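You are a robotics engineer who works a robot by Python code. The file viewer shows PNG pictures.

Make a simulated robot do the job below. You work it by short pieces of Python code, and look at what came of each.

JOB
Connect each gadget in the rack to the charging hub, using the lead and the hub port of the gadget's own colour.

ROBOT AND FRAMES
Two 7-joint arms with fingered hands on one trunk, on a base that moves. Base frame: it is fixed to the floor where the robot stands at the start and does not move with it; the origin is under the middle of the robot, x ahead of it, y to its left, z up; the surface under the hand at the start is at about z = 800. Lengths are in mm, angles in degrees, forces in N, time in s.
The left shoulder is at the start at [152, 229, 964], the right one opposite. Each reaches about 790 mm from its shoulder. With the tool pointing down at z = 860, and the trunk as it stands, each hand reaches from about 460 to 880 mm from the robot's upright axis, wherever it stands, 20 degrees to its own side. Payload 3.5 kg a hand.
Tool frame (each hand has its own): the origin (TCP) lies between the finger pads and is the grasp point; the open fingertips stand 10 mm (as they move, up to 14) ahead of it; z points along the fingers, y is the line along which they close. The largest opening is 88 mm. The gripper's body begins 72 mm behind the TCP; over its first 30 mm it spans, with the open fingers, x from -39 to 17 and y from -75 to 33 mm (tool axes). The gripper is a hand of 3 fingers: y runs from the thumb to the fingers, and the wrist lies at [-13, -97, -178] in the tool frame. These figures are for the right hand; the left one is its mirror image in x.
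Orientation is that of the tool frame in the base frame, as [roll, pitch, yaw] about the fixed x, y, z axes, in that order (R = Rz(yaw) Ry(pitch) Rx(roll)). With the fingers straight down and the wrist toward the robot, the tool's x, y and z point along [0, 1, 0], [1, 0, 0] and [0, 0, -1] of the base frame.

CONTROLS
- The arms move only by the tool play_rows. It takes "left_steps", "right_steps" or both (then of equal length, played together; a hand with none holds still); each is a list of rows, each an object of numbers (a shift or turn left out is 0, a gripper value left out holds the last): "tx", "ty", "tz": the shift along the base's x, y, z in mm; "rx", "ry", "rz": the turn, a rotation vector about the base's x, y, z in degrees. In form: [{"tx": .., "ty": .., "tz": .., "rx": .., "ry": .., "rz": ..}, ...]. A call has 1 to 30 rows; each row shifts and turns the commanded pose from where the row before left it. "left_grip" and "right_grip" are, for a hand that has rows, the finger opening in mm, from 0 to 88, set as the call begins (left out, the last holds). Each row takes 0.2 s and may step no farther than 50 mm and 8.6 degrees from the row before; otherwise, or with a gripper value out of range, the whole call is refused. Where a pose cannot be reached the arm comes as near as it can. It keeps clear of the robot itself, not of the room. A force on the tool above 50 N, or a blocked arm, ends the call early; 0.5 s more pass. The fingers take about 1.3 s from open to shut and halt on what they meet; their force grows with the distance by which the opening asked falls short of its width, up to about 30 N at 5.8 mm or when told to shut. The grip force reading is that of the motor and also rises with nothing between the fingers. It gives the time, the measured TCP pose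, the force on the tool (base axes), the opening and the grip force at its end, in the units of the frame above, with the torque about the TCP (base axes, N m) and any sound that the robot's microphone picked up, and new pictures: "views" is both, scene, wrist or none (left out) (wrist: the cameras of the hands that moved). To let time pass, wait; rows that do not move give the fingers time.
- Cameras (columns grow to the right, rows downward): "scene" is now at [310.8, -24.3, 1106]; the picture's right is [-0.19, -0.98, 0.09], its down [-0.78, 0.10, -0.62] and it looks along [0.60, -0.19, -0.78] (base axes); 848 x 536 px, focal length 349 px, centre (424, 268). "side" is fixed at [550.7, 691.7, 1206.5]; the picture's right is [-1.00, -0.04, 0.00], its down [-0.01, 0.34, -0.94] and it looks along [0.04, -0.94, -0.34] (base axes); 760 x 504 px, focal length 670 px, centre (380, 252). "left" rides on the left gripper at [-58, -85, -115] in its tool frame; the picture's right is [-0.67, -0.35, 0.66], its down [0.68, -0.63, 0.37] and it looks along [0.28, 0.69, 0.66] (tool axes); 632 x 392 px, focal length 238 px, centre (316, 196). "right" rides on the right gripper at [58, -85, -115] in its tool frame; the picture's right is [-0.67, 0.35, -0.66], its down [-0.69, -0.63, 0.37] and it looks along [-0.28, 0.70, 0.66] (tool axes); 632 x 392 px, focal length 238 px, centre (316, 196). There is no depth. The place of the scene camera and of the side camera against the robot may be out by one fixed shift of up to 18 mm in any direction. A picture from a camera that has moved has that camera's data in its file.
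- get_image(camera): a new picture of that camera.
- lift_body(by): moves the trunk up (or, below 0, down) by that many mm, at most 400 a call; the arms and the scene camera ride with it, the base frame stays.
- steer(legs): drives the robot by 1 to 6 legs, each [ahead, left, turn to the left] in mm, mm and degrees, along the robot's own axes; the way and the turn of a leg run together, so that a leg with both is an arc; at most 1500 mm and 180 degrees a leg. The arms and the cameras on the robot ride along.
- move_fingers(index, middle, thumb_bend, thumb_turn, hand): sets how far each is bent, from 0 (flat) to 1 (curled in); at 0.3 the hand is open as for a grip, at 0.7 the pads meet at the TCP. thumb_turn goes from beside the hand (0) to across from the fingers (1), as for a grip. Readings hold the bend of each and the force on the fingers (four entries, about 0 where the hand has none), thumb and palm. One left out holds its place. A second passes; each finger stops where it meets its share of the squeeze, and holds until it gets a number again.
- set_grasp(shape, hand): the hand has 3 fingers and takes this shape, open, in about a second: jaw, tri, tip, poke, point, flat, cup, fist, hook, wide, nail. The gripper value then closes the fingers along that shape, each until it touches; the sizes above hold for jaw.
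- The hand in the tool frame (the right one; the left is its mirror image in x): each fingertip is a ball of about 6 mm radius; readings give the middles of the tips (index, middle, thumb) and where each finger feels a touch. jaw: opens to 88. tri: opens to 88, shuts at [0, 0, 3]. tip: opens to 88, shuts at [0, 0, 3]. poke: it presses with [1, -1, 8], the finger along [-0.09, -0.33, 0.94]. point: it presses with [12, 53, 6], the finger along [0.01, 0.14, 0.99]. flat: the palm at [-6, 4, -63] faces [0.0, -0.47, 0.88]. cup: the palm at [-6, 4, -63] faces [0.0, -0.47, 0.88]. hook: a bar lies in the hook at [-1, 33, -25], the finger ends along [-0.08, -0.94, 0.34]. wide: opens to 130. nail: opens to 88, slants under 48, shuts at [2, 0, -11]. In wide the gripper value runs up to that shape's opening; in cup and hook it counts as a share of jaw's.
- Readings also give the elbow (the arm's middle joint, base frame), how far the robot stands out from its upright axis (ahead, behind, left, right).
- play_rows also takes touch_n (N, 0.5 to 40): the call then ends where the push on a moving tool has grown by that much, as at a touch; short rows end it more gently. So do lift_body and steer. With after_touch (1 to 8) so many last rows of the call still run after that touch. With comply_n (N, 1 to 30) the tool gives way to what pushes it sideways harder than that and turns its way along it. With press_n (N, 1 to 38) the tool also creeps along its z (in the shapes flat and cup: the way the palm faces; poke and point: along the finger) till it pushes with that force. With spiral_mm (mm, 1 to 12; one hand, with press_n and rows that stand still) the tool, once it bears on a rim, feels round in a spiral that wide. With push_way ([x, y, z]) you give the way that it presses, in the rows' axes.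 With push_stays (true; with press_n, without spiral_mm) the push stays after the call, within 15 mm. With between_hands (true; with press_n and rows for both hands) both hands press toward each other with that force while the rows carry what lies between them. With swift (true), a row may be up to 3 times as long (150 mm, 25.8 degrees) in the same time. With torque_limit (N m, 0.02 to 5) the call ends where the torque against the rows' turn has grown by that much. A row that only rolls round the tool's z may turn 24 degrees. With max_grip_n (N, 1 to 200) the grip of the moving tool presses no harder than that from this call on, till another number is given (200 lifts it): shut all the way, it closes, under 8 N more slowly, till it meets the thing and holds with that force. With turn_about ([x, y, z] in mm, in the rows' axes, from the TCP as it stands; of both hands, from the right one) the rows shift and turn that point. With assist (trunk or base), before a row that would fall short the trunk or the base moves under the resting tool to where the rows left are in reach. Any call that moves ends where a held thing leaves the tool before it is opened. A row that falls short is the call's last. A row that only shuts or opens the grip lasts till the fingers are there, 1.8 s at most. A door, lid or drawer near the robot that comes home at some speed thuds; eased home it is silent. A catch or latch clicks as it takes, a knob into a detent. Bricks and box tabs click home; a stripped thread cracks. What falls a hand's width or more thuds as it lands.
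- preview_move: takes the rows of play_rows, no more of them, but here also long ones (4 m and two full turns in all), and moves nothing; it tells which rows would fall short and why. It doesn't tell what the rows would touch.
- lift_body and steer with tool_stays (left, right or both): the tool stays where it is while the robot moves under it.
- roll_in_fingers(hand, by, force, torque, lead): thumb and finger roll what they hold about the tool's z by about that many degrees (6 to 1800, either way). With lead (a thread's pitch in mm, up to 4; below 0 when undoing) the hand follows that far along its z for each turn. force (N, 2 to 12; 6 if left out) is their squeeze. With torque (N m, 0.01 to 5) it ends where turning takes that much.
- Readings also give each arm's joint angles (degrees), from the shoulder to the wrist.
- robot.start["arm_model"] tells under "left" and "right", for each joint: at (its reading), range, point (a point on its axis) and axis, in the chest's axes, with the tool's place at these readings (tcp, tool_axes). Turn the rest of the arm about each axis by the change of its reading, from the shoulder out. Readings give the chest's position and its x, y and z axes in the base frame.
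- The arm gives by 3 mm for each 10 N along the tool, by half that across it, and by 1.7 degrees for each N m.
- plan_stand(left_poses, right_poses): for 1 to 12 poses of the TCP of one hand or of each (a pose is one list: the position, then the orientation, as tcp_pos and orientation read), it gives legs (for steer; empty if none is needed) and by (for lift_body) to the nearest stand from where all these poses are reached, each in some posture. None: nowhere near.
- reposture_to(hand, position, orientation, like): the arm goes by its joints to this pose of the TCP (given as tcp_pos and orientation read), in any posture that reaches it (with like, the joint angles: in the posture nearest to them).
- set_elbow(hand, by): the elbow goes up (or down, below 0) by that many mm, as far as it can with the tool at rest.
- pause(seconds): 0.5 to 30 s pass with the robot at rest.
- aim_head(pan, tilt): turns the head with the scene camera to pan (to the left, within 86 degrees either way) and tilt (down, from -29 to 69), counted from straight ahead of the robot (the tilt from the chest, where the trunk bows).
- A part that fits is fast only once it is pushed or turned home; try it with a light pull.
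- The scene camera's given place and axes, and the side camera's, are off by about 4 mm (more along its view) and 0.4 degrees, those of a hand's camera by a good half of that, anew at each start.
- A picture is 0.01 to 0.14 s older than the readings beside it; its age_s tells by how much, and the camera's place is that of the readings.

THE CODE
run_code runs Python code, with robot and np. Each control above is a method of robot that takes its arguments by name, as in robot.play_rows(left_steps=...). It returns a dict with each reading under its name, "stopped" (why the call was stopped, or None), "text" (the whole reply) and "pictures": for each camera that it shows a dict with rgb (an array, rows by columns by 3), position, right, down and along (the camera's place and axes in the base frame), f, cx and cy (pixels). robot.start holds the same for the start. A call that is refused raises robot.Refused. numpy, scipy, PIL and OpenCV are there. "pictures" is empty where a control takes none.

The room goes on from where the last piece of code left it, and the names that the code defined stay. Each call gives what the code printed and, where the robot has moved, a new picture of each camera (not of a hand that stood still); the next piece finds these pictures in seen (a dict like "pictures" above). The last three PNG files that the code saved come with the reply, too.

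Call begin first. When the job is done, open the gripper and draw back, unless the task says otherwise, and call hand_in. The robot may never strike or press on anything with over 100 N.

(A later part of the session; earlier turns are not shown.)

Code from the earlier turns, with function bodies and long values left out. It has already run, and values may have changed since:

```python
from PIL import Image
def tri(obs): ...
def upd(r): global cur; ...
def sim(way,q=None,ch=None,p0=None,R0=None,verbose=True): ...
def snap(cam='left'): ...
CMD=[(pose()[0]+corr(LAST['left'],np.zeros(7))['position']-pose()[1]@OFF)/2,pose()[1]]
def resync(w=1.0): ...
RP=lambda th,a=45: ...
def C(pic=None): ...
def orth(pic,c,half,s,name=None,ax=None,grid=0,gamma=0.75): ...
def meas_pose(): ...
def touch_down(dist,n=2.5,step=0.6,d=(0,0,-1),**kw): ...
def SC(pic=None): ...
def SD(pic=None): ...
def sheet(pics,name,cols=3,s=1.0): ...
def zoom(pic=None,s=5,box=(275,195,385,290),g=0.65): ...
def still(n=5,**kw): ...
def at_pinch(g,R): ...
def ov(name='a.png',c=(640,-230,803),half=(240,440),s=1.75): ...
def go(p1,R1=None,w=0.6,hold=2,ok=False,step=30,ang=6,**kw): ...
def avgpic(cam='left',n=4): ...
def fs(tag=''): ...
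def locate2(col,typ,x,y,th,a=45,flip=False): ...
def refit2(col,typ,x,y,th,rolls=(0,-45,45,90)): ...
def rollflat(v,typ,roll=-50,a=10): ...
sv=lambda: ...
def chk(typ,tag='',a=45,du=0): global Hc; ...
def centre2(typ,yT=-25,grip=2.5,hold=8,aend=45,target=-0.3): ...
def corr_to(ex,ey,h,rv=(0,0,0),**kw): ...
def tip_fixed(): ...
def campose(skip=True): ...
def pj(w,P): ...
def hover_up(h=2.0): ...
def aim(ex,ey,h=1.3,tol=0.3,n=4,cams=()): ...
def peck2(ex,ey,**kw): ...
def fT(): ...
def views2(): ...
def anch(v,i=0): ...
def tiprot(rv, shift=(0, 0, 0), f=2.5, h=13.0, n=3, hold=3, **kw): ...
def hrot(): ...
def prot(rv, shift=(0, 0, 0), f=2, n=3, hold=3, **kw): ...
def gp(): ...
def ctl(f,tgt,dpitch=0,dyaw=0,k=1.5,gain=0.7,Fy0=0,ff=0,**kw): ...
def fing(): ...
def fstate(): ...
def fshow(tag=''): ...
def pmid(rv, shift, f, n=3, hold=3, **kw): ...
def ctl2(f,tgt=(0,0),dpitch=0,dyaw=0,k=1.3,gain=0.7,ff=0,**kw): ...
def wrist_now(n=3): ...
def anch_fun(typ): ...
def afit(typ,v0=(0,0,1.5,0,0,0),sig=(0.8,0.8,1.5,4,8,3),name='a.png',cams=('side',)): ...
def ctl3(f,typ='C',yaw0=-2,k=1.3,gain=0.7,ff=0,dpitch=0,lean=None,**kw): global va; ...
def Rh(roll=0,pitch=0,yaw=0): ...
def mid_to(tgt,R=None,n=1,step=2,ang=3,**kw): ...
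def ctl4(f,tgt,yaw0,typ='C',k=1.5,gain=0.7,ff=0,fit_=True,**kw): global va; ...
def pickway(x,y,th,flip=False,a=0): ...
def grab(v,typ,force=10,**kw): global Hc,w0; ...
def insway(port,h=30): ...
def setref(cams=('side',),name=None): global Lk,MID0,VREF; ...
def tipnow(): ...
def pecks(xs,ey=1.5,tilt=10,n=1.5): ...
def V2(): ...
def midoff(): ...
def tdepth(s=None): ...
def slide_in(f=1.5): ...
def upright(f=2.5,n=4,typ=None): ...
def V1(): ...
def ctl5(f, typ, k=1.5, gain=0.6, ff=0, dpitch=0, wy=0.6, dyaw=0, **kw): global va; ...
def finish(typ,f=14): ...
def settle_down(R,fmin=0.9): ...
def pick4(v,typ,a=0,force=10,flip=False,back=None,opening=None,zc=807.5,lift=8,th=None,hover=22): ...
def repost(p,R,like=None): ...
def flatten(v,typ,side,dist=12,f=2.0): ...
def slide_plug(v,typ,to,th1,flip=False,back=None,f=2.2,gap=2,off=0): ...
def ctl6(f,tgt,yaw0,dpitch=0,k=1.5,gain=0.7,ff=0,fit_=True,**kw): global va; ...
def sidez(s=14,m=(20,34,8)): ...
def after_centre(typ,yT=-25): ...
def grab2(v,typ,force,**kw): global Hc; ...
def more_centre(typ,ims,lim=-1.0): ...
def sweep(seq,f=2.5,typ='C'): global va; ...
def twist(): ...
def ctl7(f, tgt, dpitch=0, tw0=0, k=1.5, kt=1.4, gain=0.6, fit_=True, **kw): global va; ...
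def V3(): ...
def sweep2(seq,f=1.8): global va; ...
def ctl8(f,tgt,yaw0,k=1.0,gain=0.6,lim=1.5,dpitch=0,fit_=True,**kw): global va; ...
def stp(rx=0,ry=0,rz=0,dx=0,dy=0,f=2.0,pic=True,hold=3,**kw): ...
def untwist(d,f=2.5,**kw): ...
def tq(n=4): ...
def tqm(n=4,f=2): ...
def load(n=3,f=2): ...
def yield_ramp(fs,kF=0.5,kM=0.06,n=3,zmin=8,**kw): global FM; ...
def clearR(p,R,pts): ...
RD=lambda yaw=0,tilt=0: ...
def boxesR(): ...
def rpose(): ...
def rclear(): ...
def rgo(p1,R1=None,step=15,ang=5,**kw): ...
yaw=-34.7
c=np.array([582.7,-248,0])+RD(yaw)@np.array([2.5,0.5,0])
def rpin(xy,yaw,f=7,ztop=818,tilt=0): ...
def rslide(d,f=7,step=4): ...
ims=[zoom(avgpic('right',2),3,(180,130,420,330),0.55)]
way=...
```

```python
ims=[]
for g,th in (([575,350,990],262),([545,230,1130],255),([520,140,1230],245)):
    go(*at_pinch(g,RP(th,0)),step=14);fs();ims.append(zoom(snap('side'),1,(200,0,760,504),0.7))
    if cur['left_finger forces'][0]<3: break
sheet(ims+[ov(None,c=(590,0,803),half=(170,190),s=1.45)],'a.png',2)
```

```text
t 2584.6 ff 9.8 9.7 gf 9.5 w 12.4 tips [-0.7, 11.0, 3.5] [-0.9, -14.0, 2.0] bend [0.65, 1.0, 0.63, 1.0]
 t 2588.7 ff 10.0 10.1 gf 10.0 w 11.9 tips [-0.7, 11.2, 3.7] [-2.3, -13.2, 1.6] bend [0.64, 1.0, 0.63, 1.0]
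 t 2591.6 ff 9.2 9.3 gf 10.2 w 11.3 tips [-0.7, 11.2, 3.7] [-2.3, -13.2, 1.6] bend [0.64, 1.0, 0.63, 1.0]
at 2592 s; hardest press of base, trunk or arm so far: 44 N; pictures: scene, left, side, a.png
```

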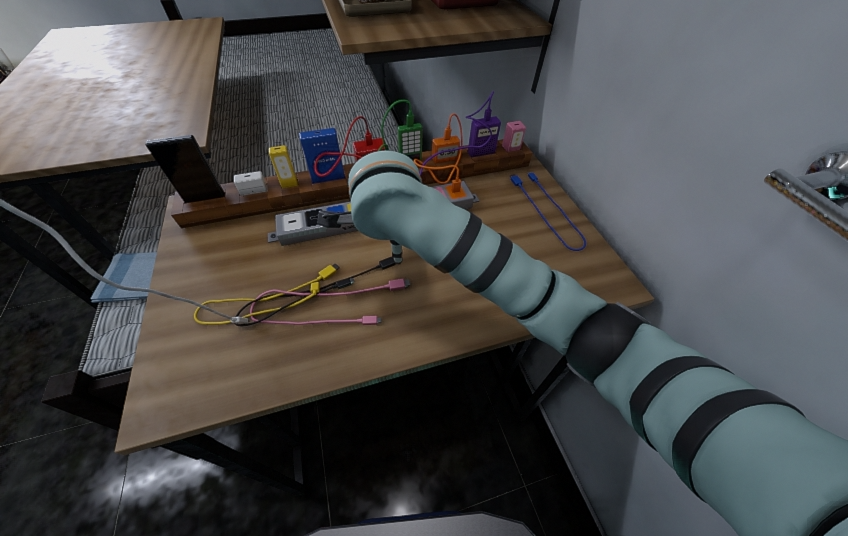

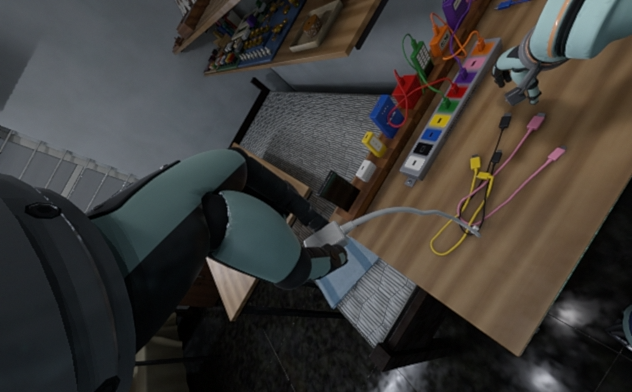

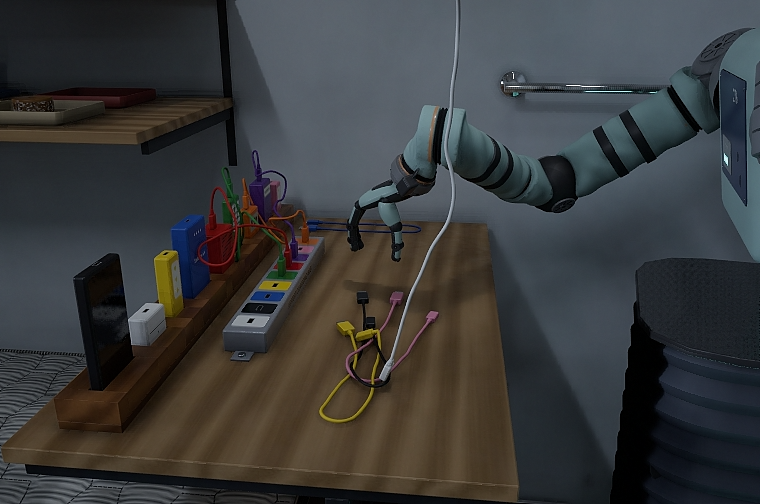

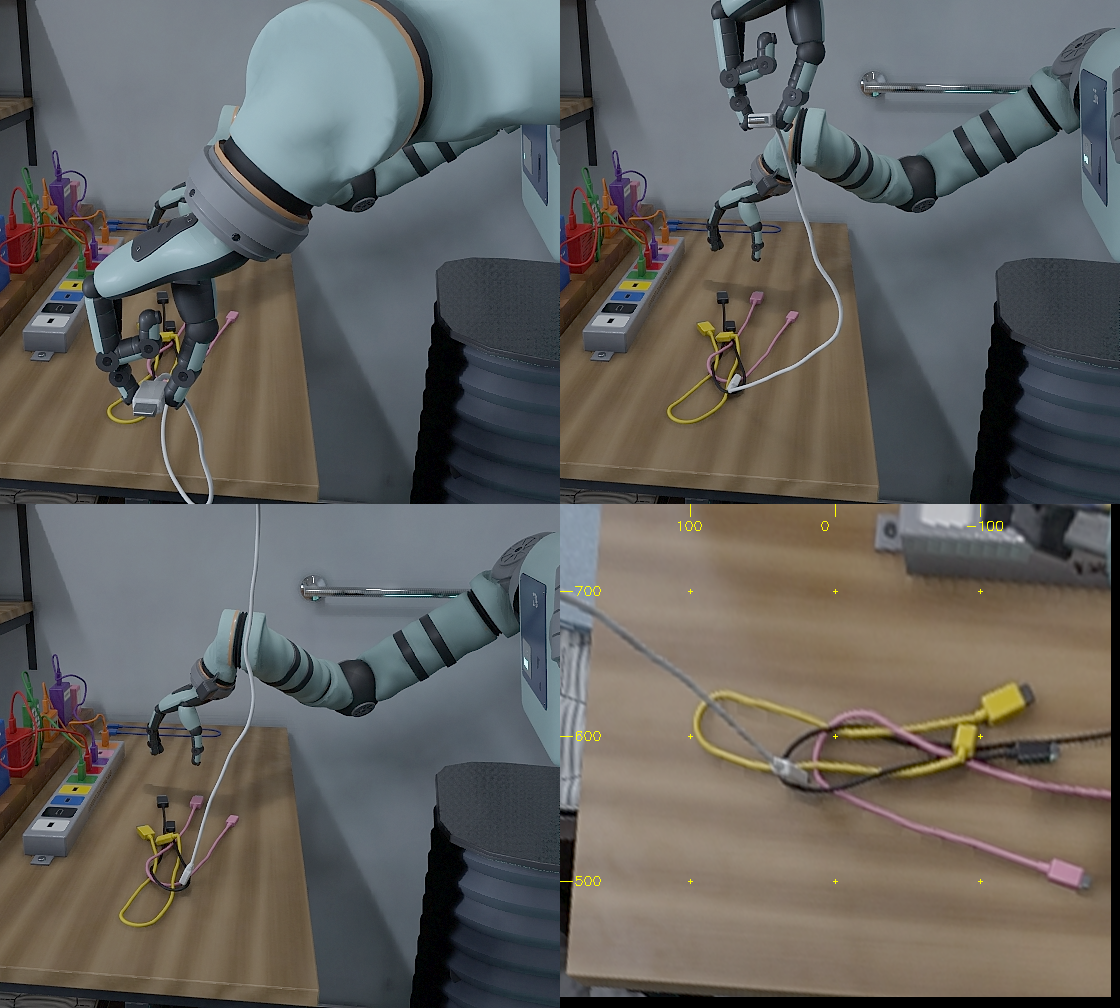

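```python
ims=[]
go(*at_pinch([535,100,1280],RP(245,0)),step=8);ims.append(zoom(snap('side'),2,(280,200,560,480),0.7))
go(*at_pinch([490,80,1280],RP(240,0)),step=5);still(8);fs();ims.append(zoom(snap('side'),2,(280,200,560,480),0.7))
sheet(ims+[ov(None,c=(590,0,803),half=(170,190),s=1.45)],'a.png',3)
```

```text
t 2600.0 ff 9.0 9.1 gf 9.7 w 11.2 tips [-0.7, 11.2, 3.7] [-1.9, -13.2, 2.1] bend [0.64, 1.0, 0.63, 1.0]
at 2600 s; hardest press of base, trunk or arm so far: 44 N; pictures: scene, left, side, a.png
```

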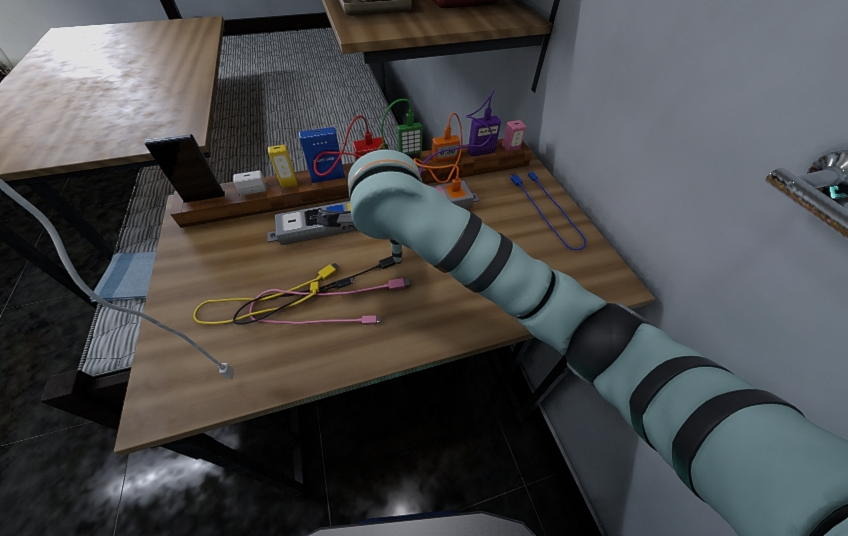

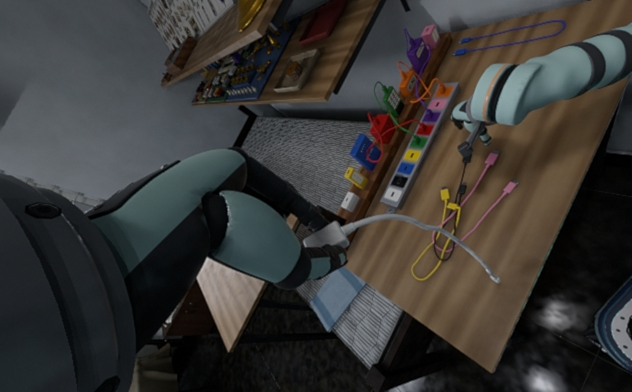

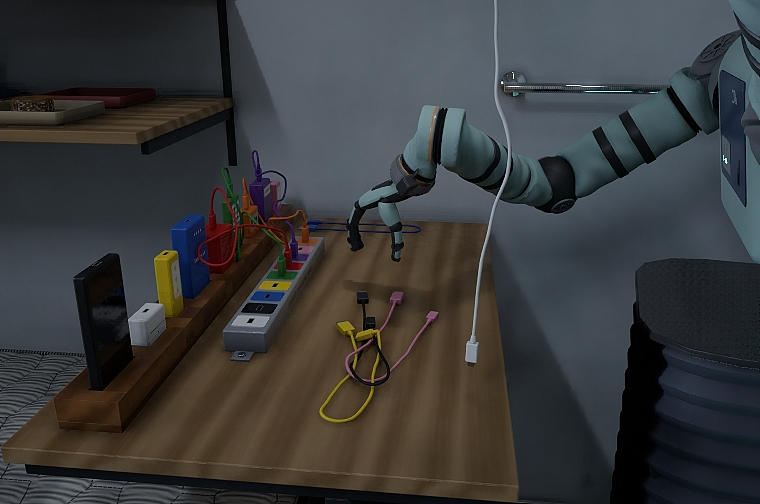

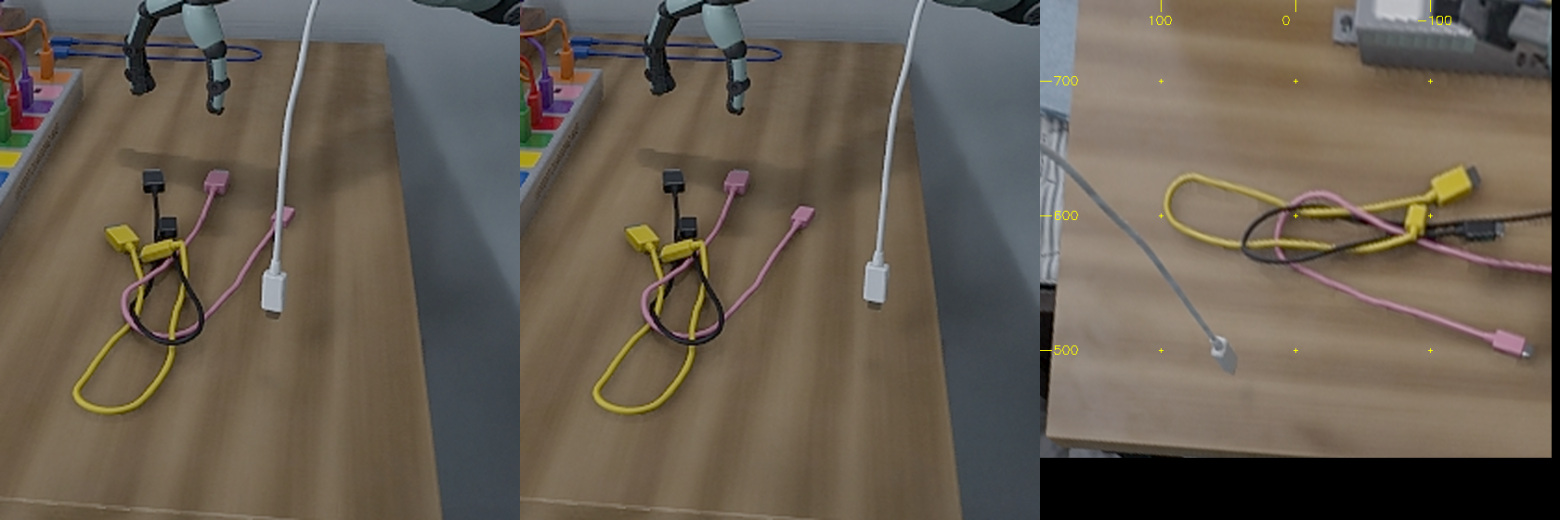

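```python
go(*at_pinch([525,15,1278],RP(240,0)),step=6);still(5)
go(*at_pinch([525,30,1232],RP(240,0)),step=6)
go(*at_pinch([525,105,1170],RP(238,0)),step=8);ims=[zoom(snap('side'),1,(200,0,760,504),0.7)]
go(*at_pinch([560,150,1070],RP(225,0)),step=10);ims.append(zoom(snap('side'),1,(200,0,760,504),0.7))
go(*at_pinch([660,150,960],RP(200,0)),step=10);ims.append(zoom(snap('side'),1,(200,0,760,504),0.7));fs()
sheet(ims+[ov(None,c=(610,30,803),half=(190,190),s=1.3)],'a.png',2)
```

```text
t 2619.6 ff 9.0 9.0 gf 10.2 w 11.2 tips [-0.7, 11.2, 3.7] [-1.9, -13.2, 2.1] bend [0.64, 1.0, 0.63, 1.0]
at 2620 s; hardest press of base, trunk or arm so far: 44 N; pictures: scene, left, side, a.png
```

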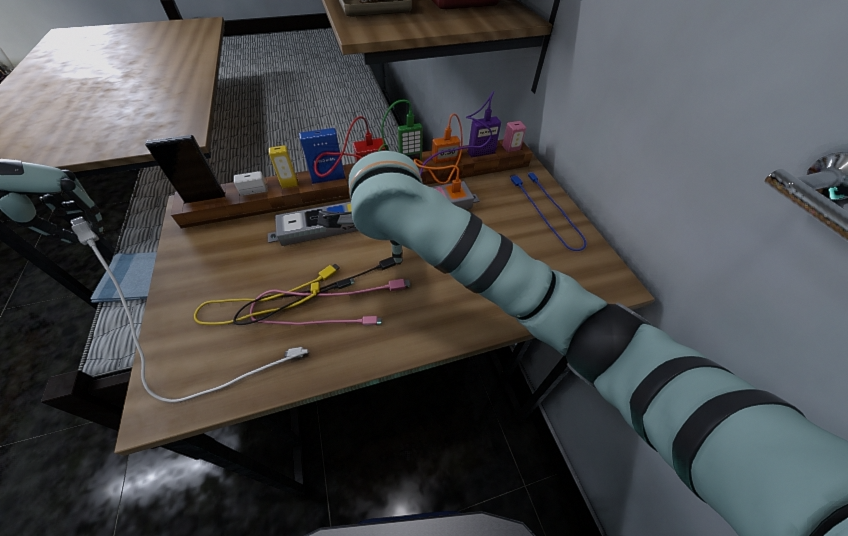

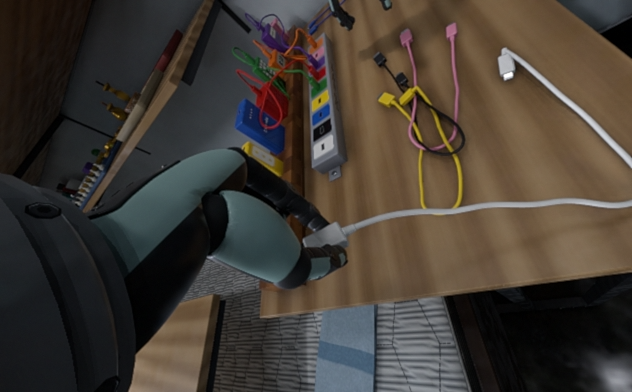

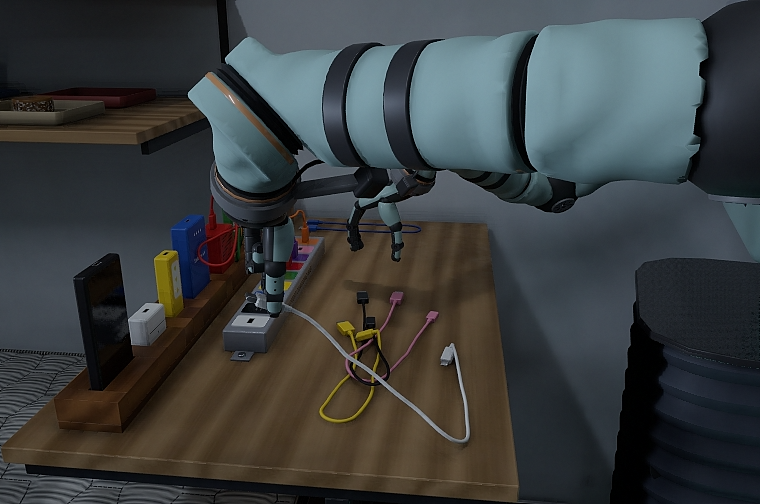

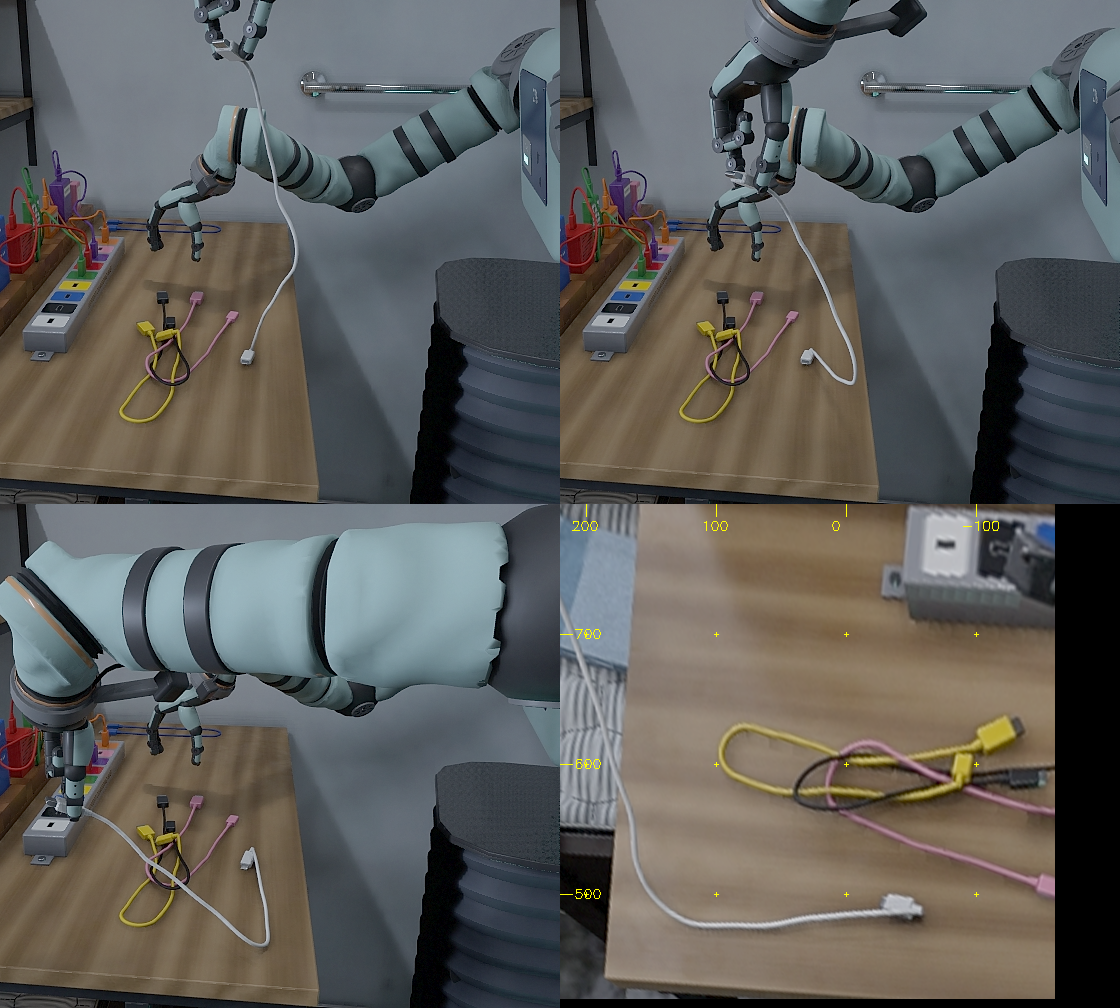

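```python
go(*at_pinch([560,100,1130],RP(225,0)),step=14)
go(*at_pinch([530,10,1235],RP(240,0)),step=12)
go(*at_pinch([528,-10,1275],RP(240,0)),step=6);still(6);fs()
sd=SD(snap('side'));sc=SC(snap('scene'))
sheet([zoom(sd,3,(380,260,540,420),0.7),zoom(sc,3,(200,280,360,440),0.7)],'a.png',2)
```

```text
t 2630.7 ff 9.0 8.9 gf 10.2 w 11.2 tips [-0.7, 11.2, 3.7] [-1.9, -13.2, 2.1] bend [0.64, 1.0, 0.63, 1.0]
at 2631 s; hardest press of base, trunk or arm so far: 44 N; pictures: scene, left, side, a.png
```

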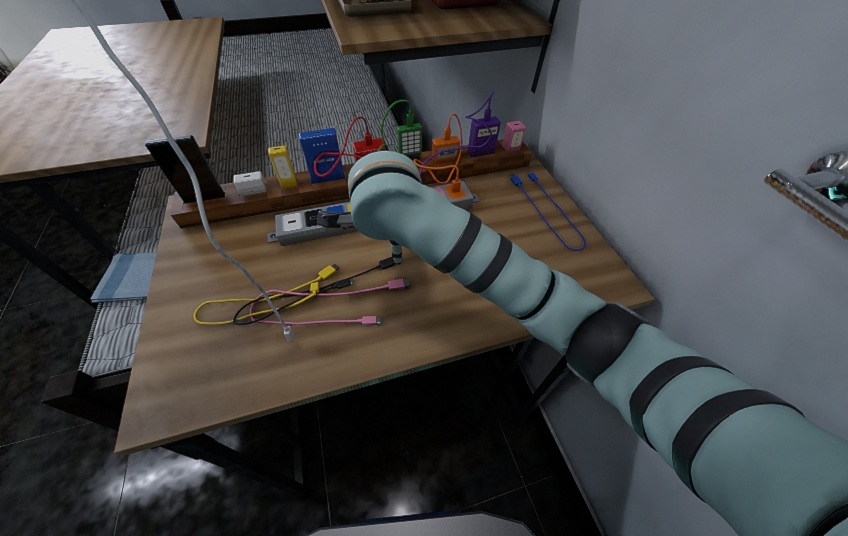

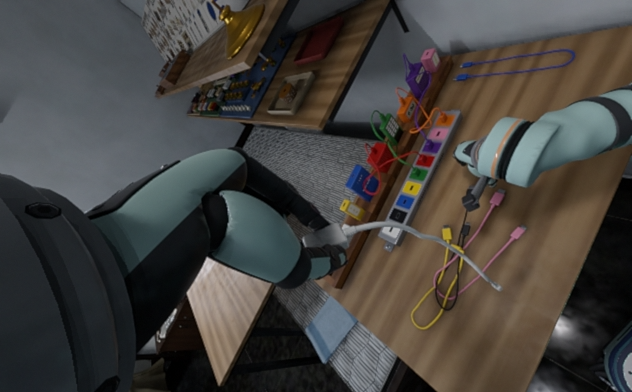

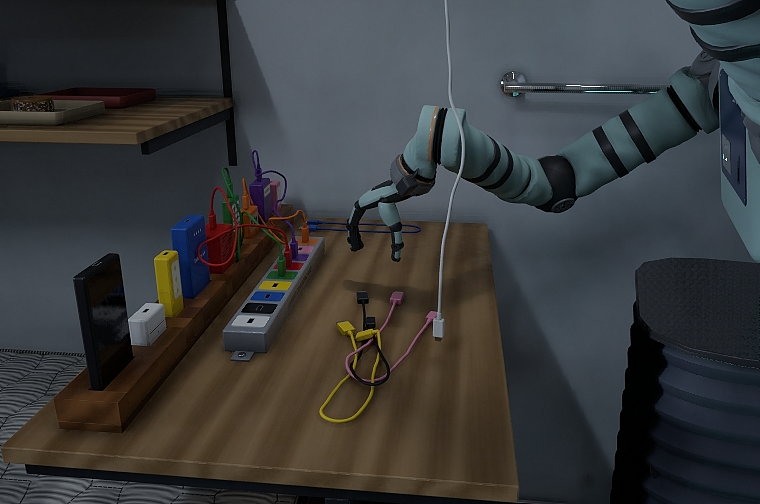

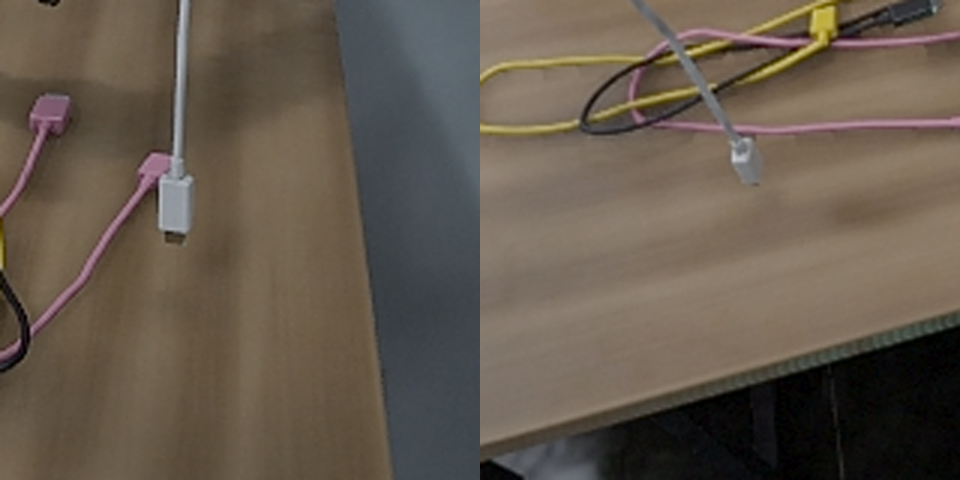

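```python
try: tip=tri([(sd,(380+174/3,260+241/3)),(sc,(200+(750-480)/3,280+183/3))])
except Exception as e:
    print(e);tip=None
print(tip)
```

```text
not enough values to unpack (expected 3, got 2)
None
at 2631 s; hardest press of base, trunk or arm so far: 44 N; pictures: none, as the robot has not moved
```

```python
tip,e=tri([(sd,380+174/3,260+241/3),(sc,200+(750-480)/3,280+183/3)]);print(tip,e)
zt=1275-(tip[2]-800.5)
go(*at_pinch([525,-10,zt+3],RP(240,0)),step=4)
go(*at_pinch([525,30,zt-6],RP(240,0)),step=4);ims=[zoom(snap('side'),3,(380,280,540,440),0.7)]
go(*at_pinch([528,85,zt-25],RP(240,0)),step=5);ims.append(zoom(snap('side'),3,(380,280,540,440),0.7))
go(*at_pinch([535,135,zt-80],RP(235,0)),step=7);ims.append(zoom(snap('side'),3,(380,280,540,440),0.7))
sheet(ims+[ov(None,c=(560,30,803),half=(130,130),s=1.85)],'a.png',2)
```

```text
[499.79 -42.37 827.9 ] [array([1.4, 0.9]), array([ 0. , -1.4])]
at 2643 s; hardest press of base, trunk or arm so far: 44 N; pictures: scene, left, side, a.png
```

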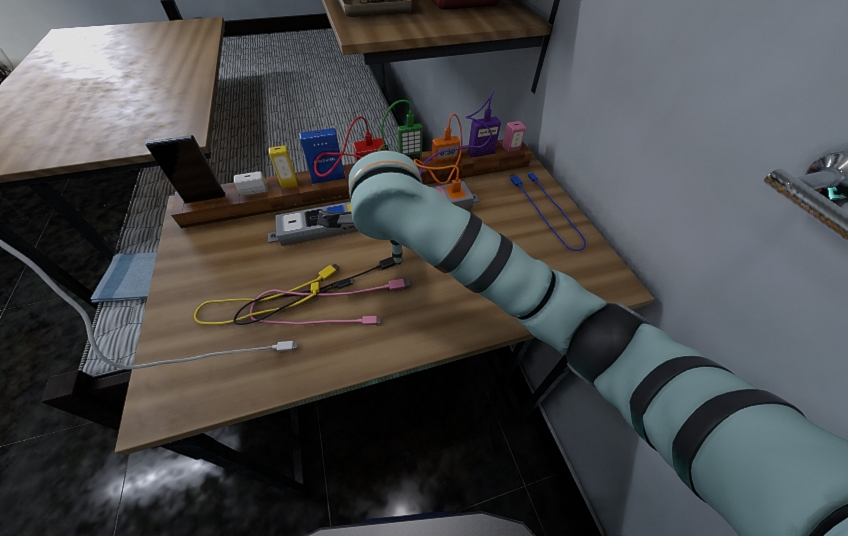

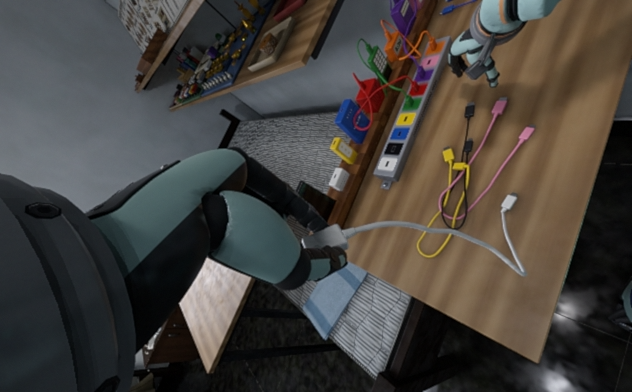

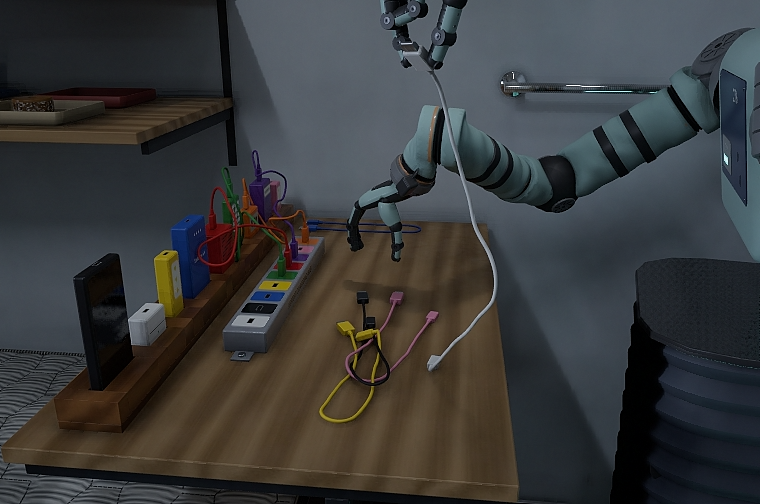

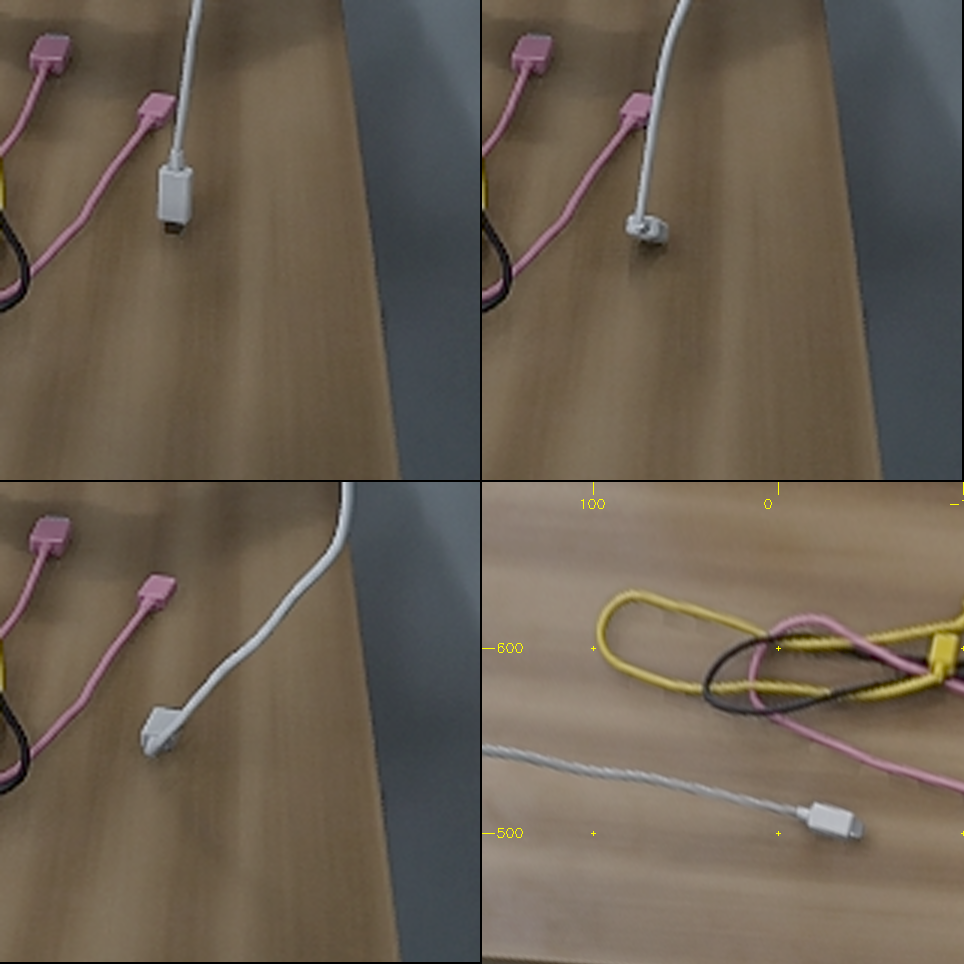

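```python
go(*at_pinch([600,140,1085],RP(220,0)),step=10)
go(*at_pinch([690,130,950],RP(198,0)),step=10)
go(*at_pinch([745,118,850],RP(188,0)),step=10);fs()
go(*at_pinch([750,115,818],RP(188,0)),step=6)
touch_down(14,n=1.5,step=0.8);print(meas_pose()[0])
still(5,left_grip=26,max_grip_n=200);go(CMD[0]+[0,0,12],step=4);go(CMD[0]+[-20,0,60],step=12)
ov('a.png',c=(620,-80,803),half=(210,300),s=2.5)
```

```text
t 2654.6 ff 9.4 9.5 gf 10.0 w 11.5 tips [-0.3, 10.8, 4.5] [0.2, -13.1, 1.6] bend [0.64, 1.0, 0.63, 1.0]
[750.44 115.12 811.05]
at 2665 s; hardest press of base, trunk or arm so far: 44 N; pictures: scene, left, side, a.png
```

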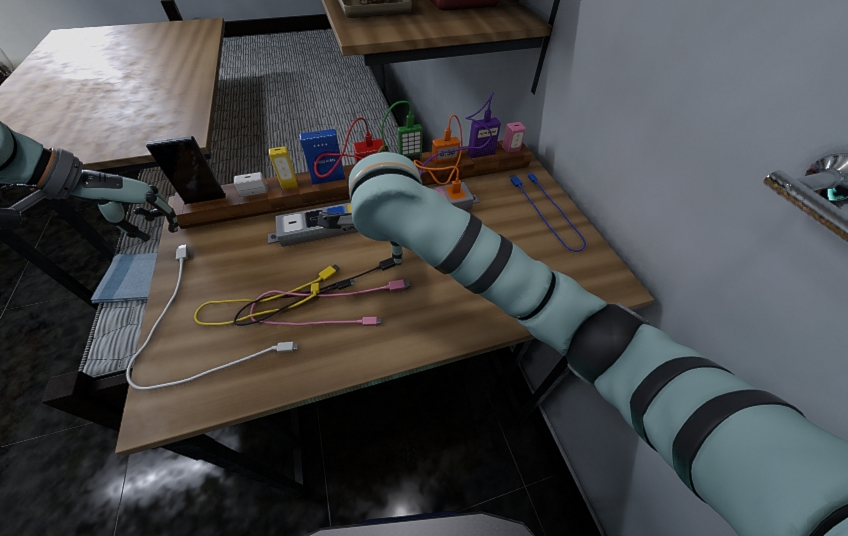

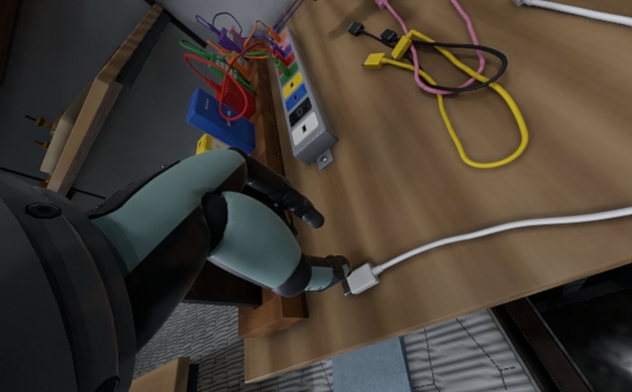

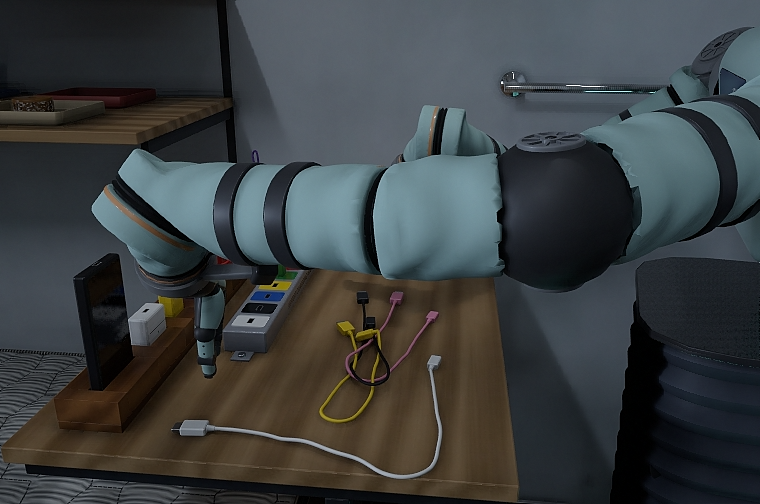

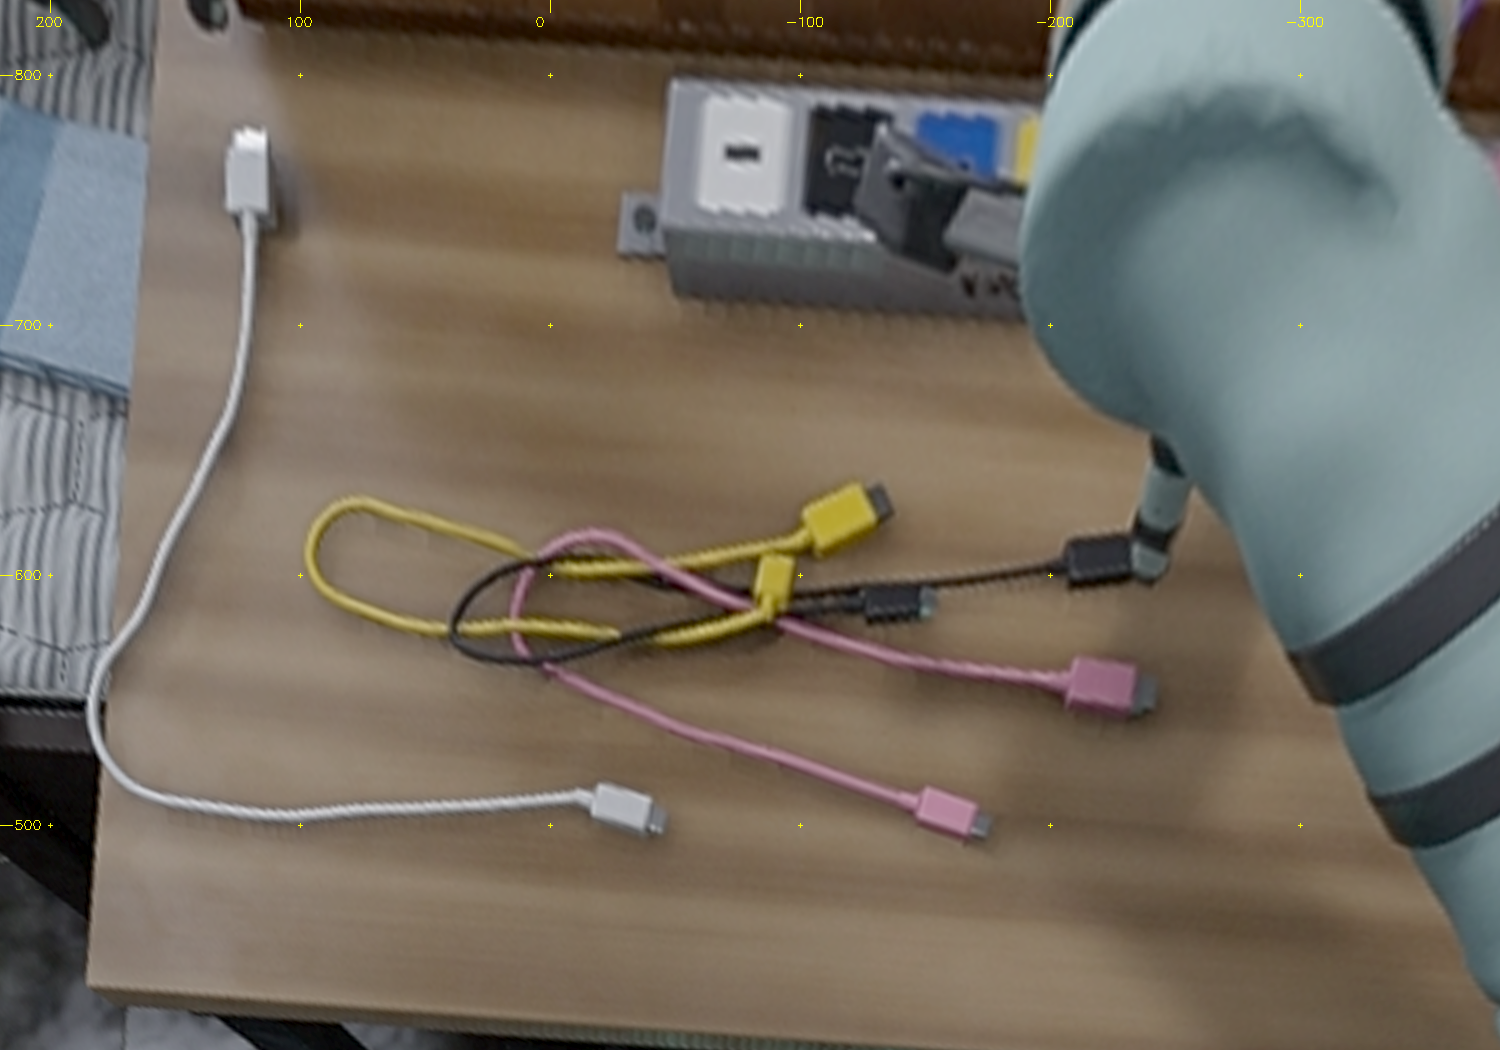

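```python
rgo([580,-370,890],RD(-5))
go(*at_pinch([690,90,900],RP(200,0)))
go(*at_pinch([640,-10,880],RP(215,0)),left_grip=22)
w1=C(avgpic(n=4))
go(*at_pinch([650,-70,870],RP(190,0)))
w2=C(avgpic(n=4))
sheet([orth(w1,[595,-40,804],(60,130),6,None,grid=50,gamma=0.6),orth(w2,[595,-40,804],(60,130),6,None,grid=50,gamma=0.6)],'a.png',1)
```

```text
right [583.3, -369.5, 891.5] elbow [249.8, -471.8, 932.8] (70.0, 'rail', 'upper')
at 2674 s; hardest press of base, trunk or arm so far: 44 N; pictures: scene, right, left, side, a.png
```

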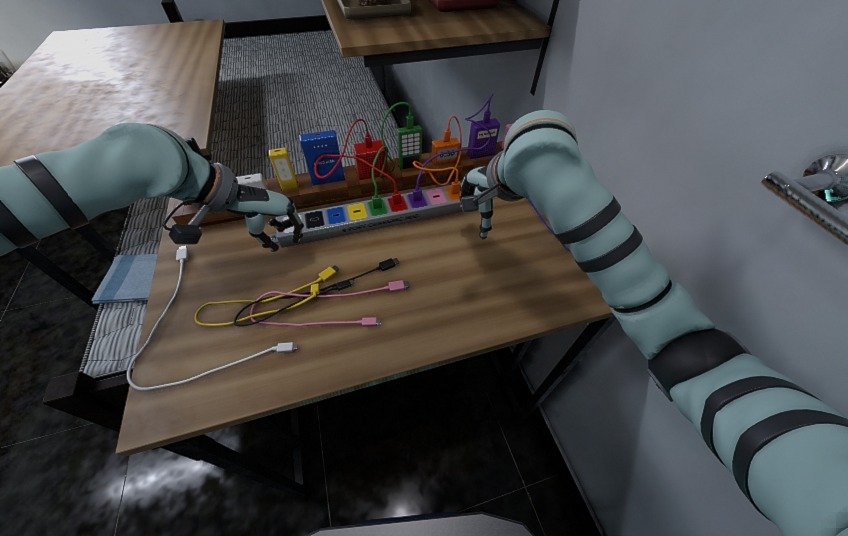

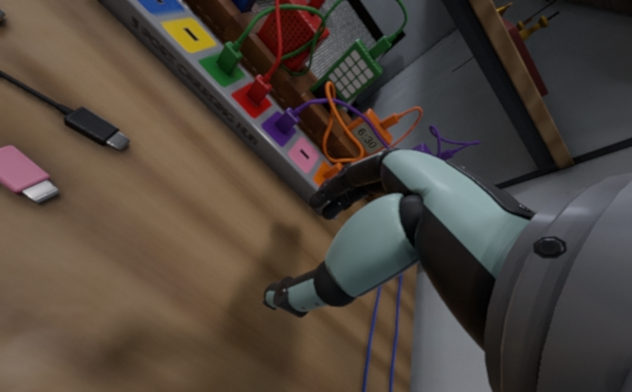

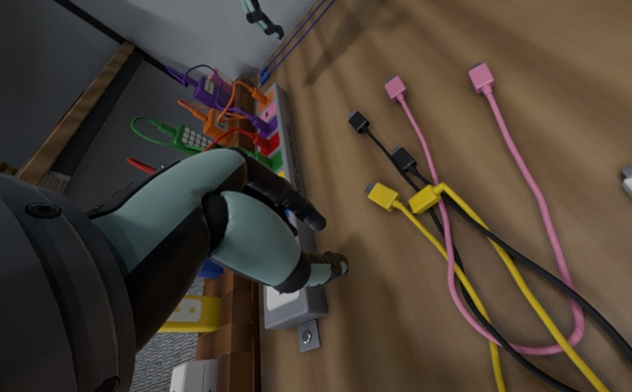

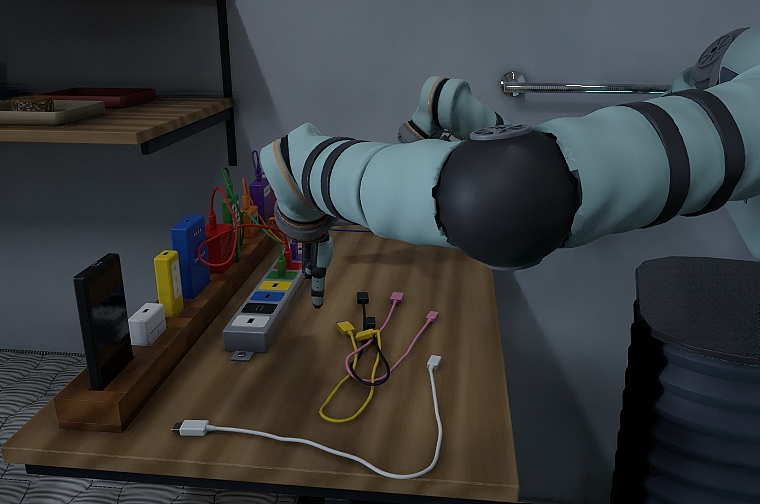

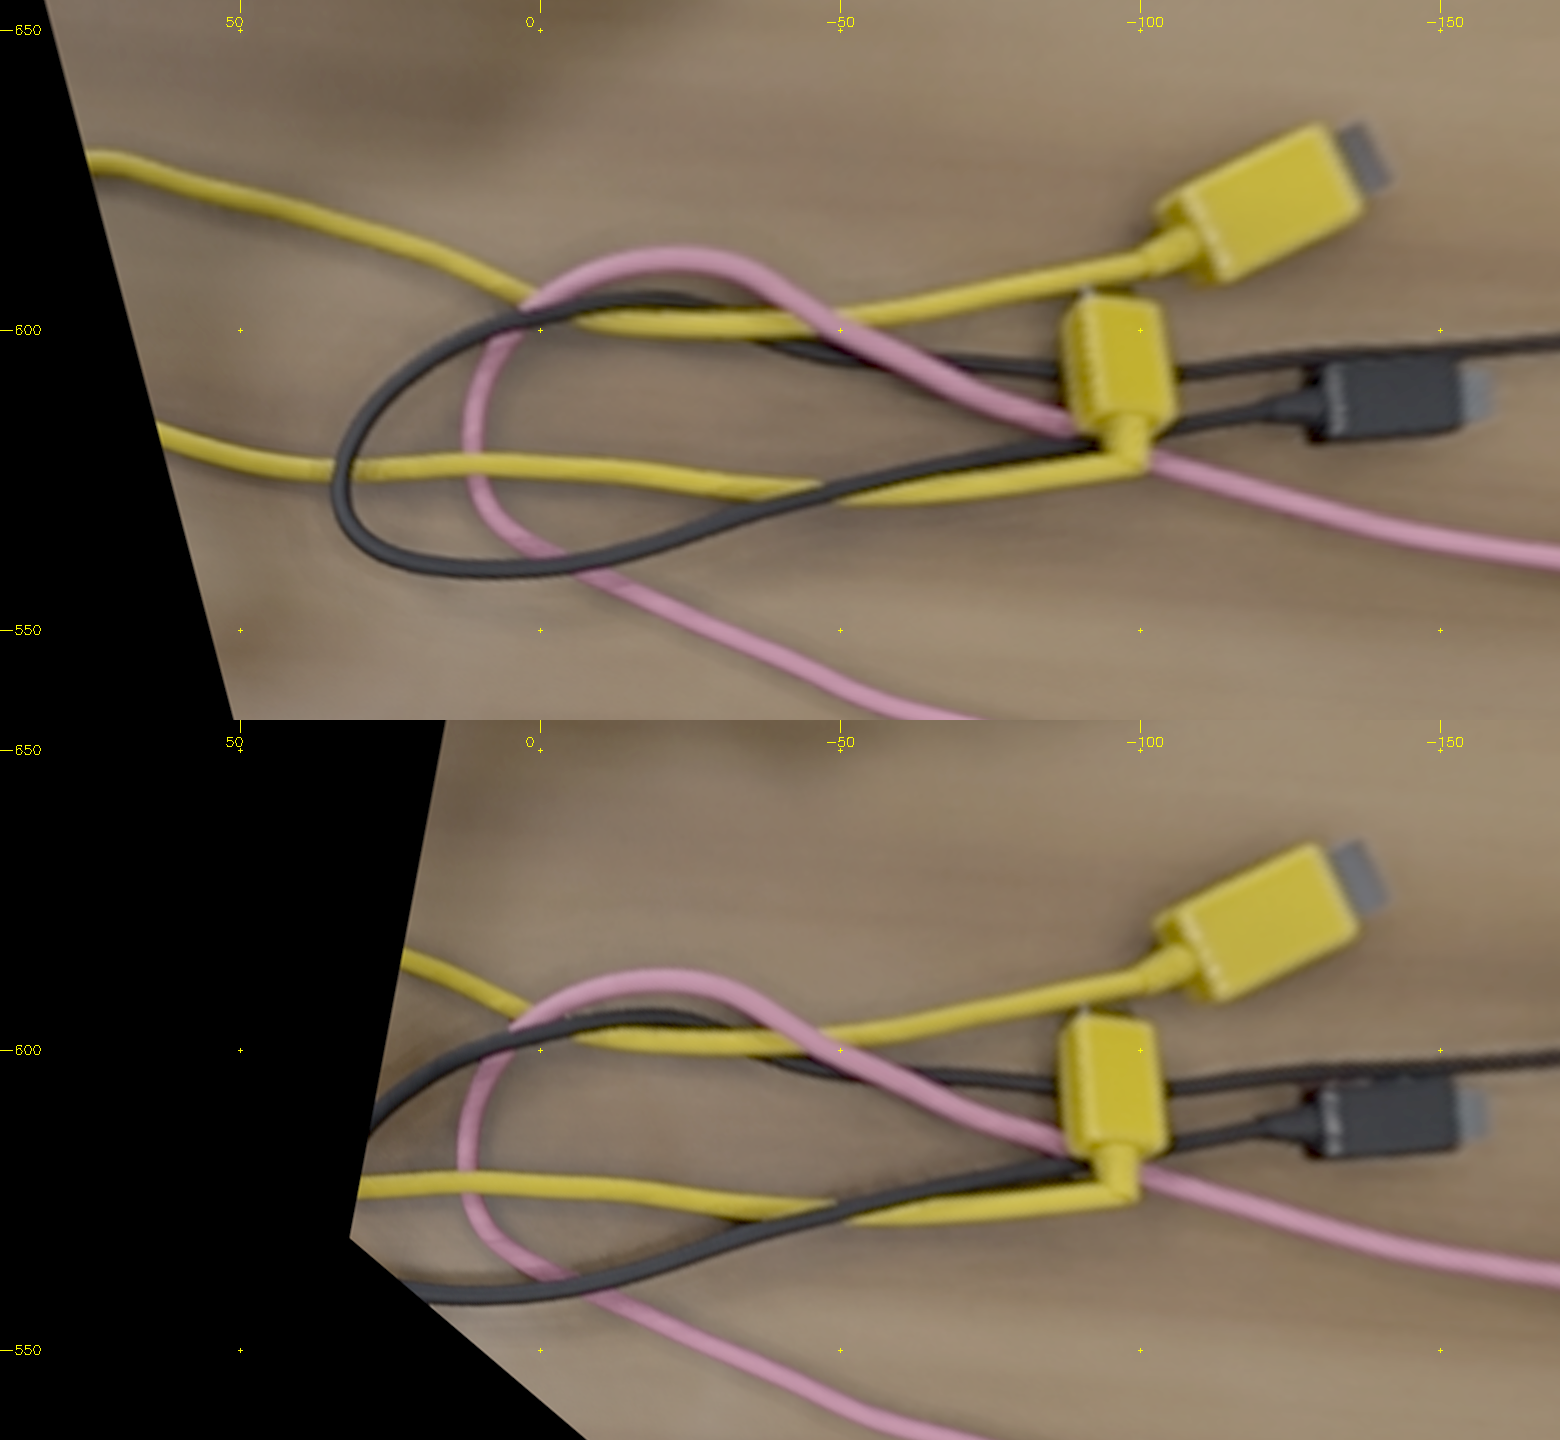

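```python
col,typ='black','C'
v,im=locate2(col,typ,589,-153,272,a=0);print(v);sheet(im,'a.png',3)
```

```text
detect 0.68 [ 589.1 -152. ] 272
fit6 [ 589.24 -150.28  804.77  271.74   -4.31    4.5 ] sd [0.2  0.07 0.38 0.3  0.56 0.58] shifts [-0.31  0.05 -0.15 -0.45  0.74 -0.49]
[ 589.24 -150.28  804.77  271.74   -4.31    4.5 ]
at 2678 s; hardest press of base, trunk or arm so far: 44 N; pictures: scene, left, side, a.png
```

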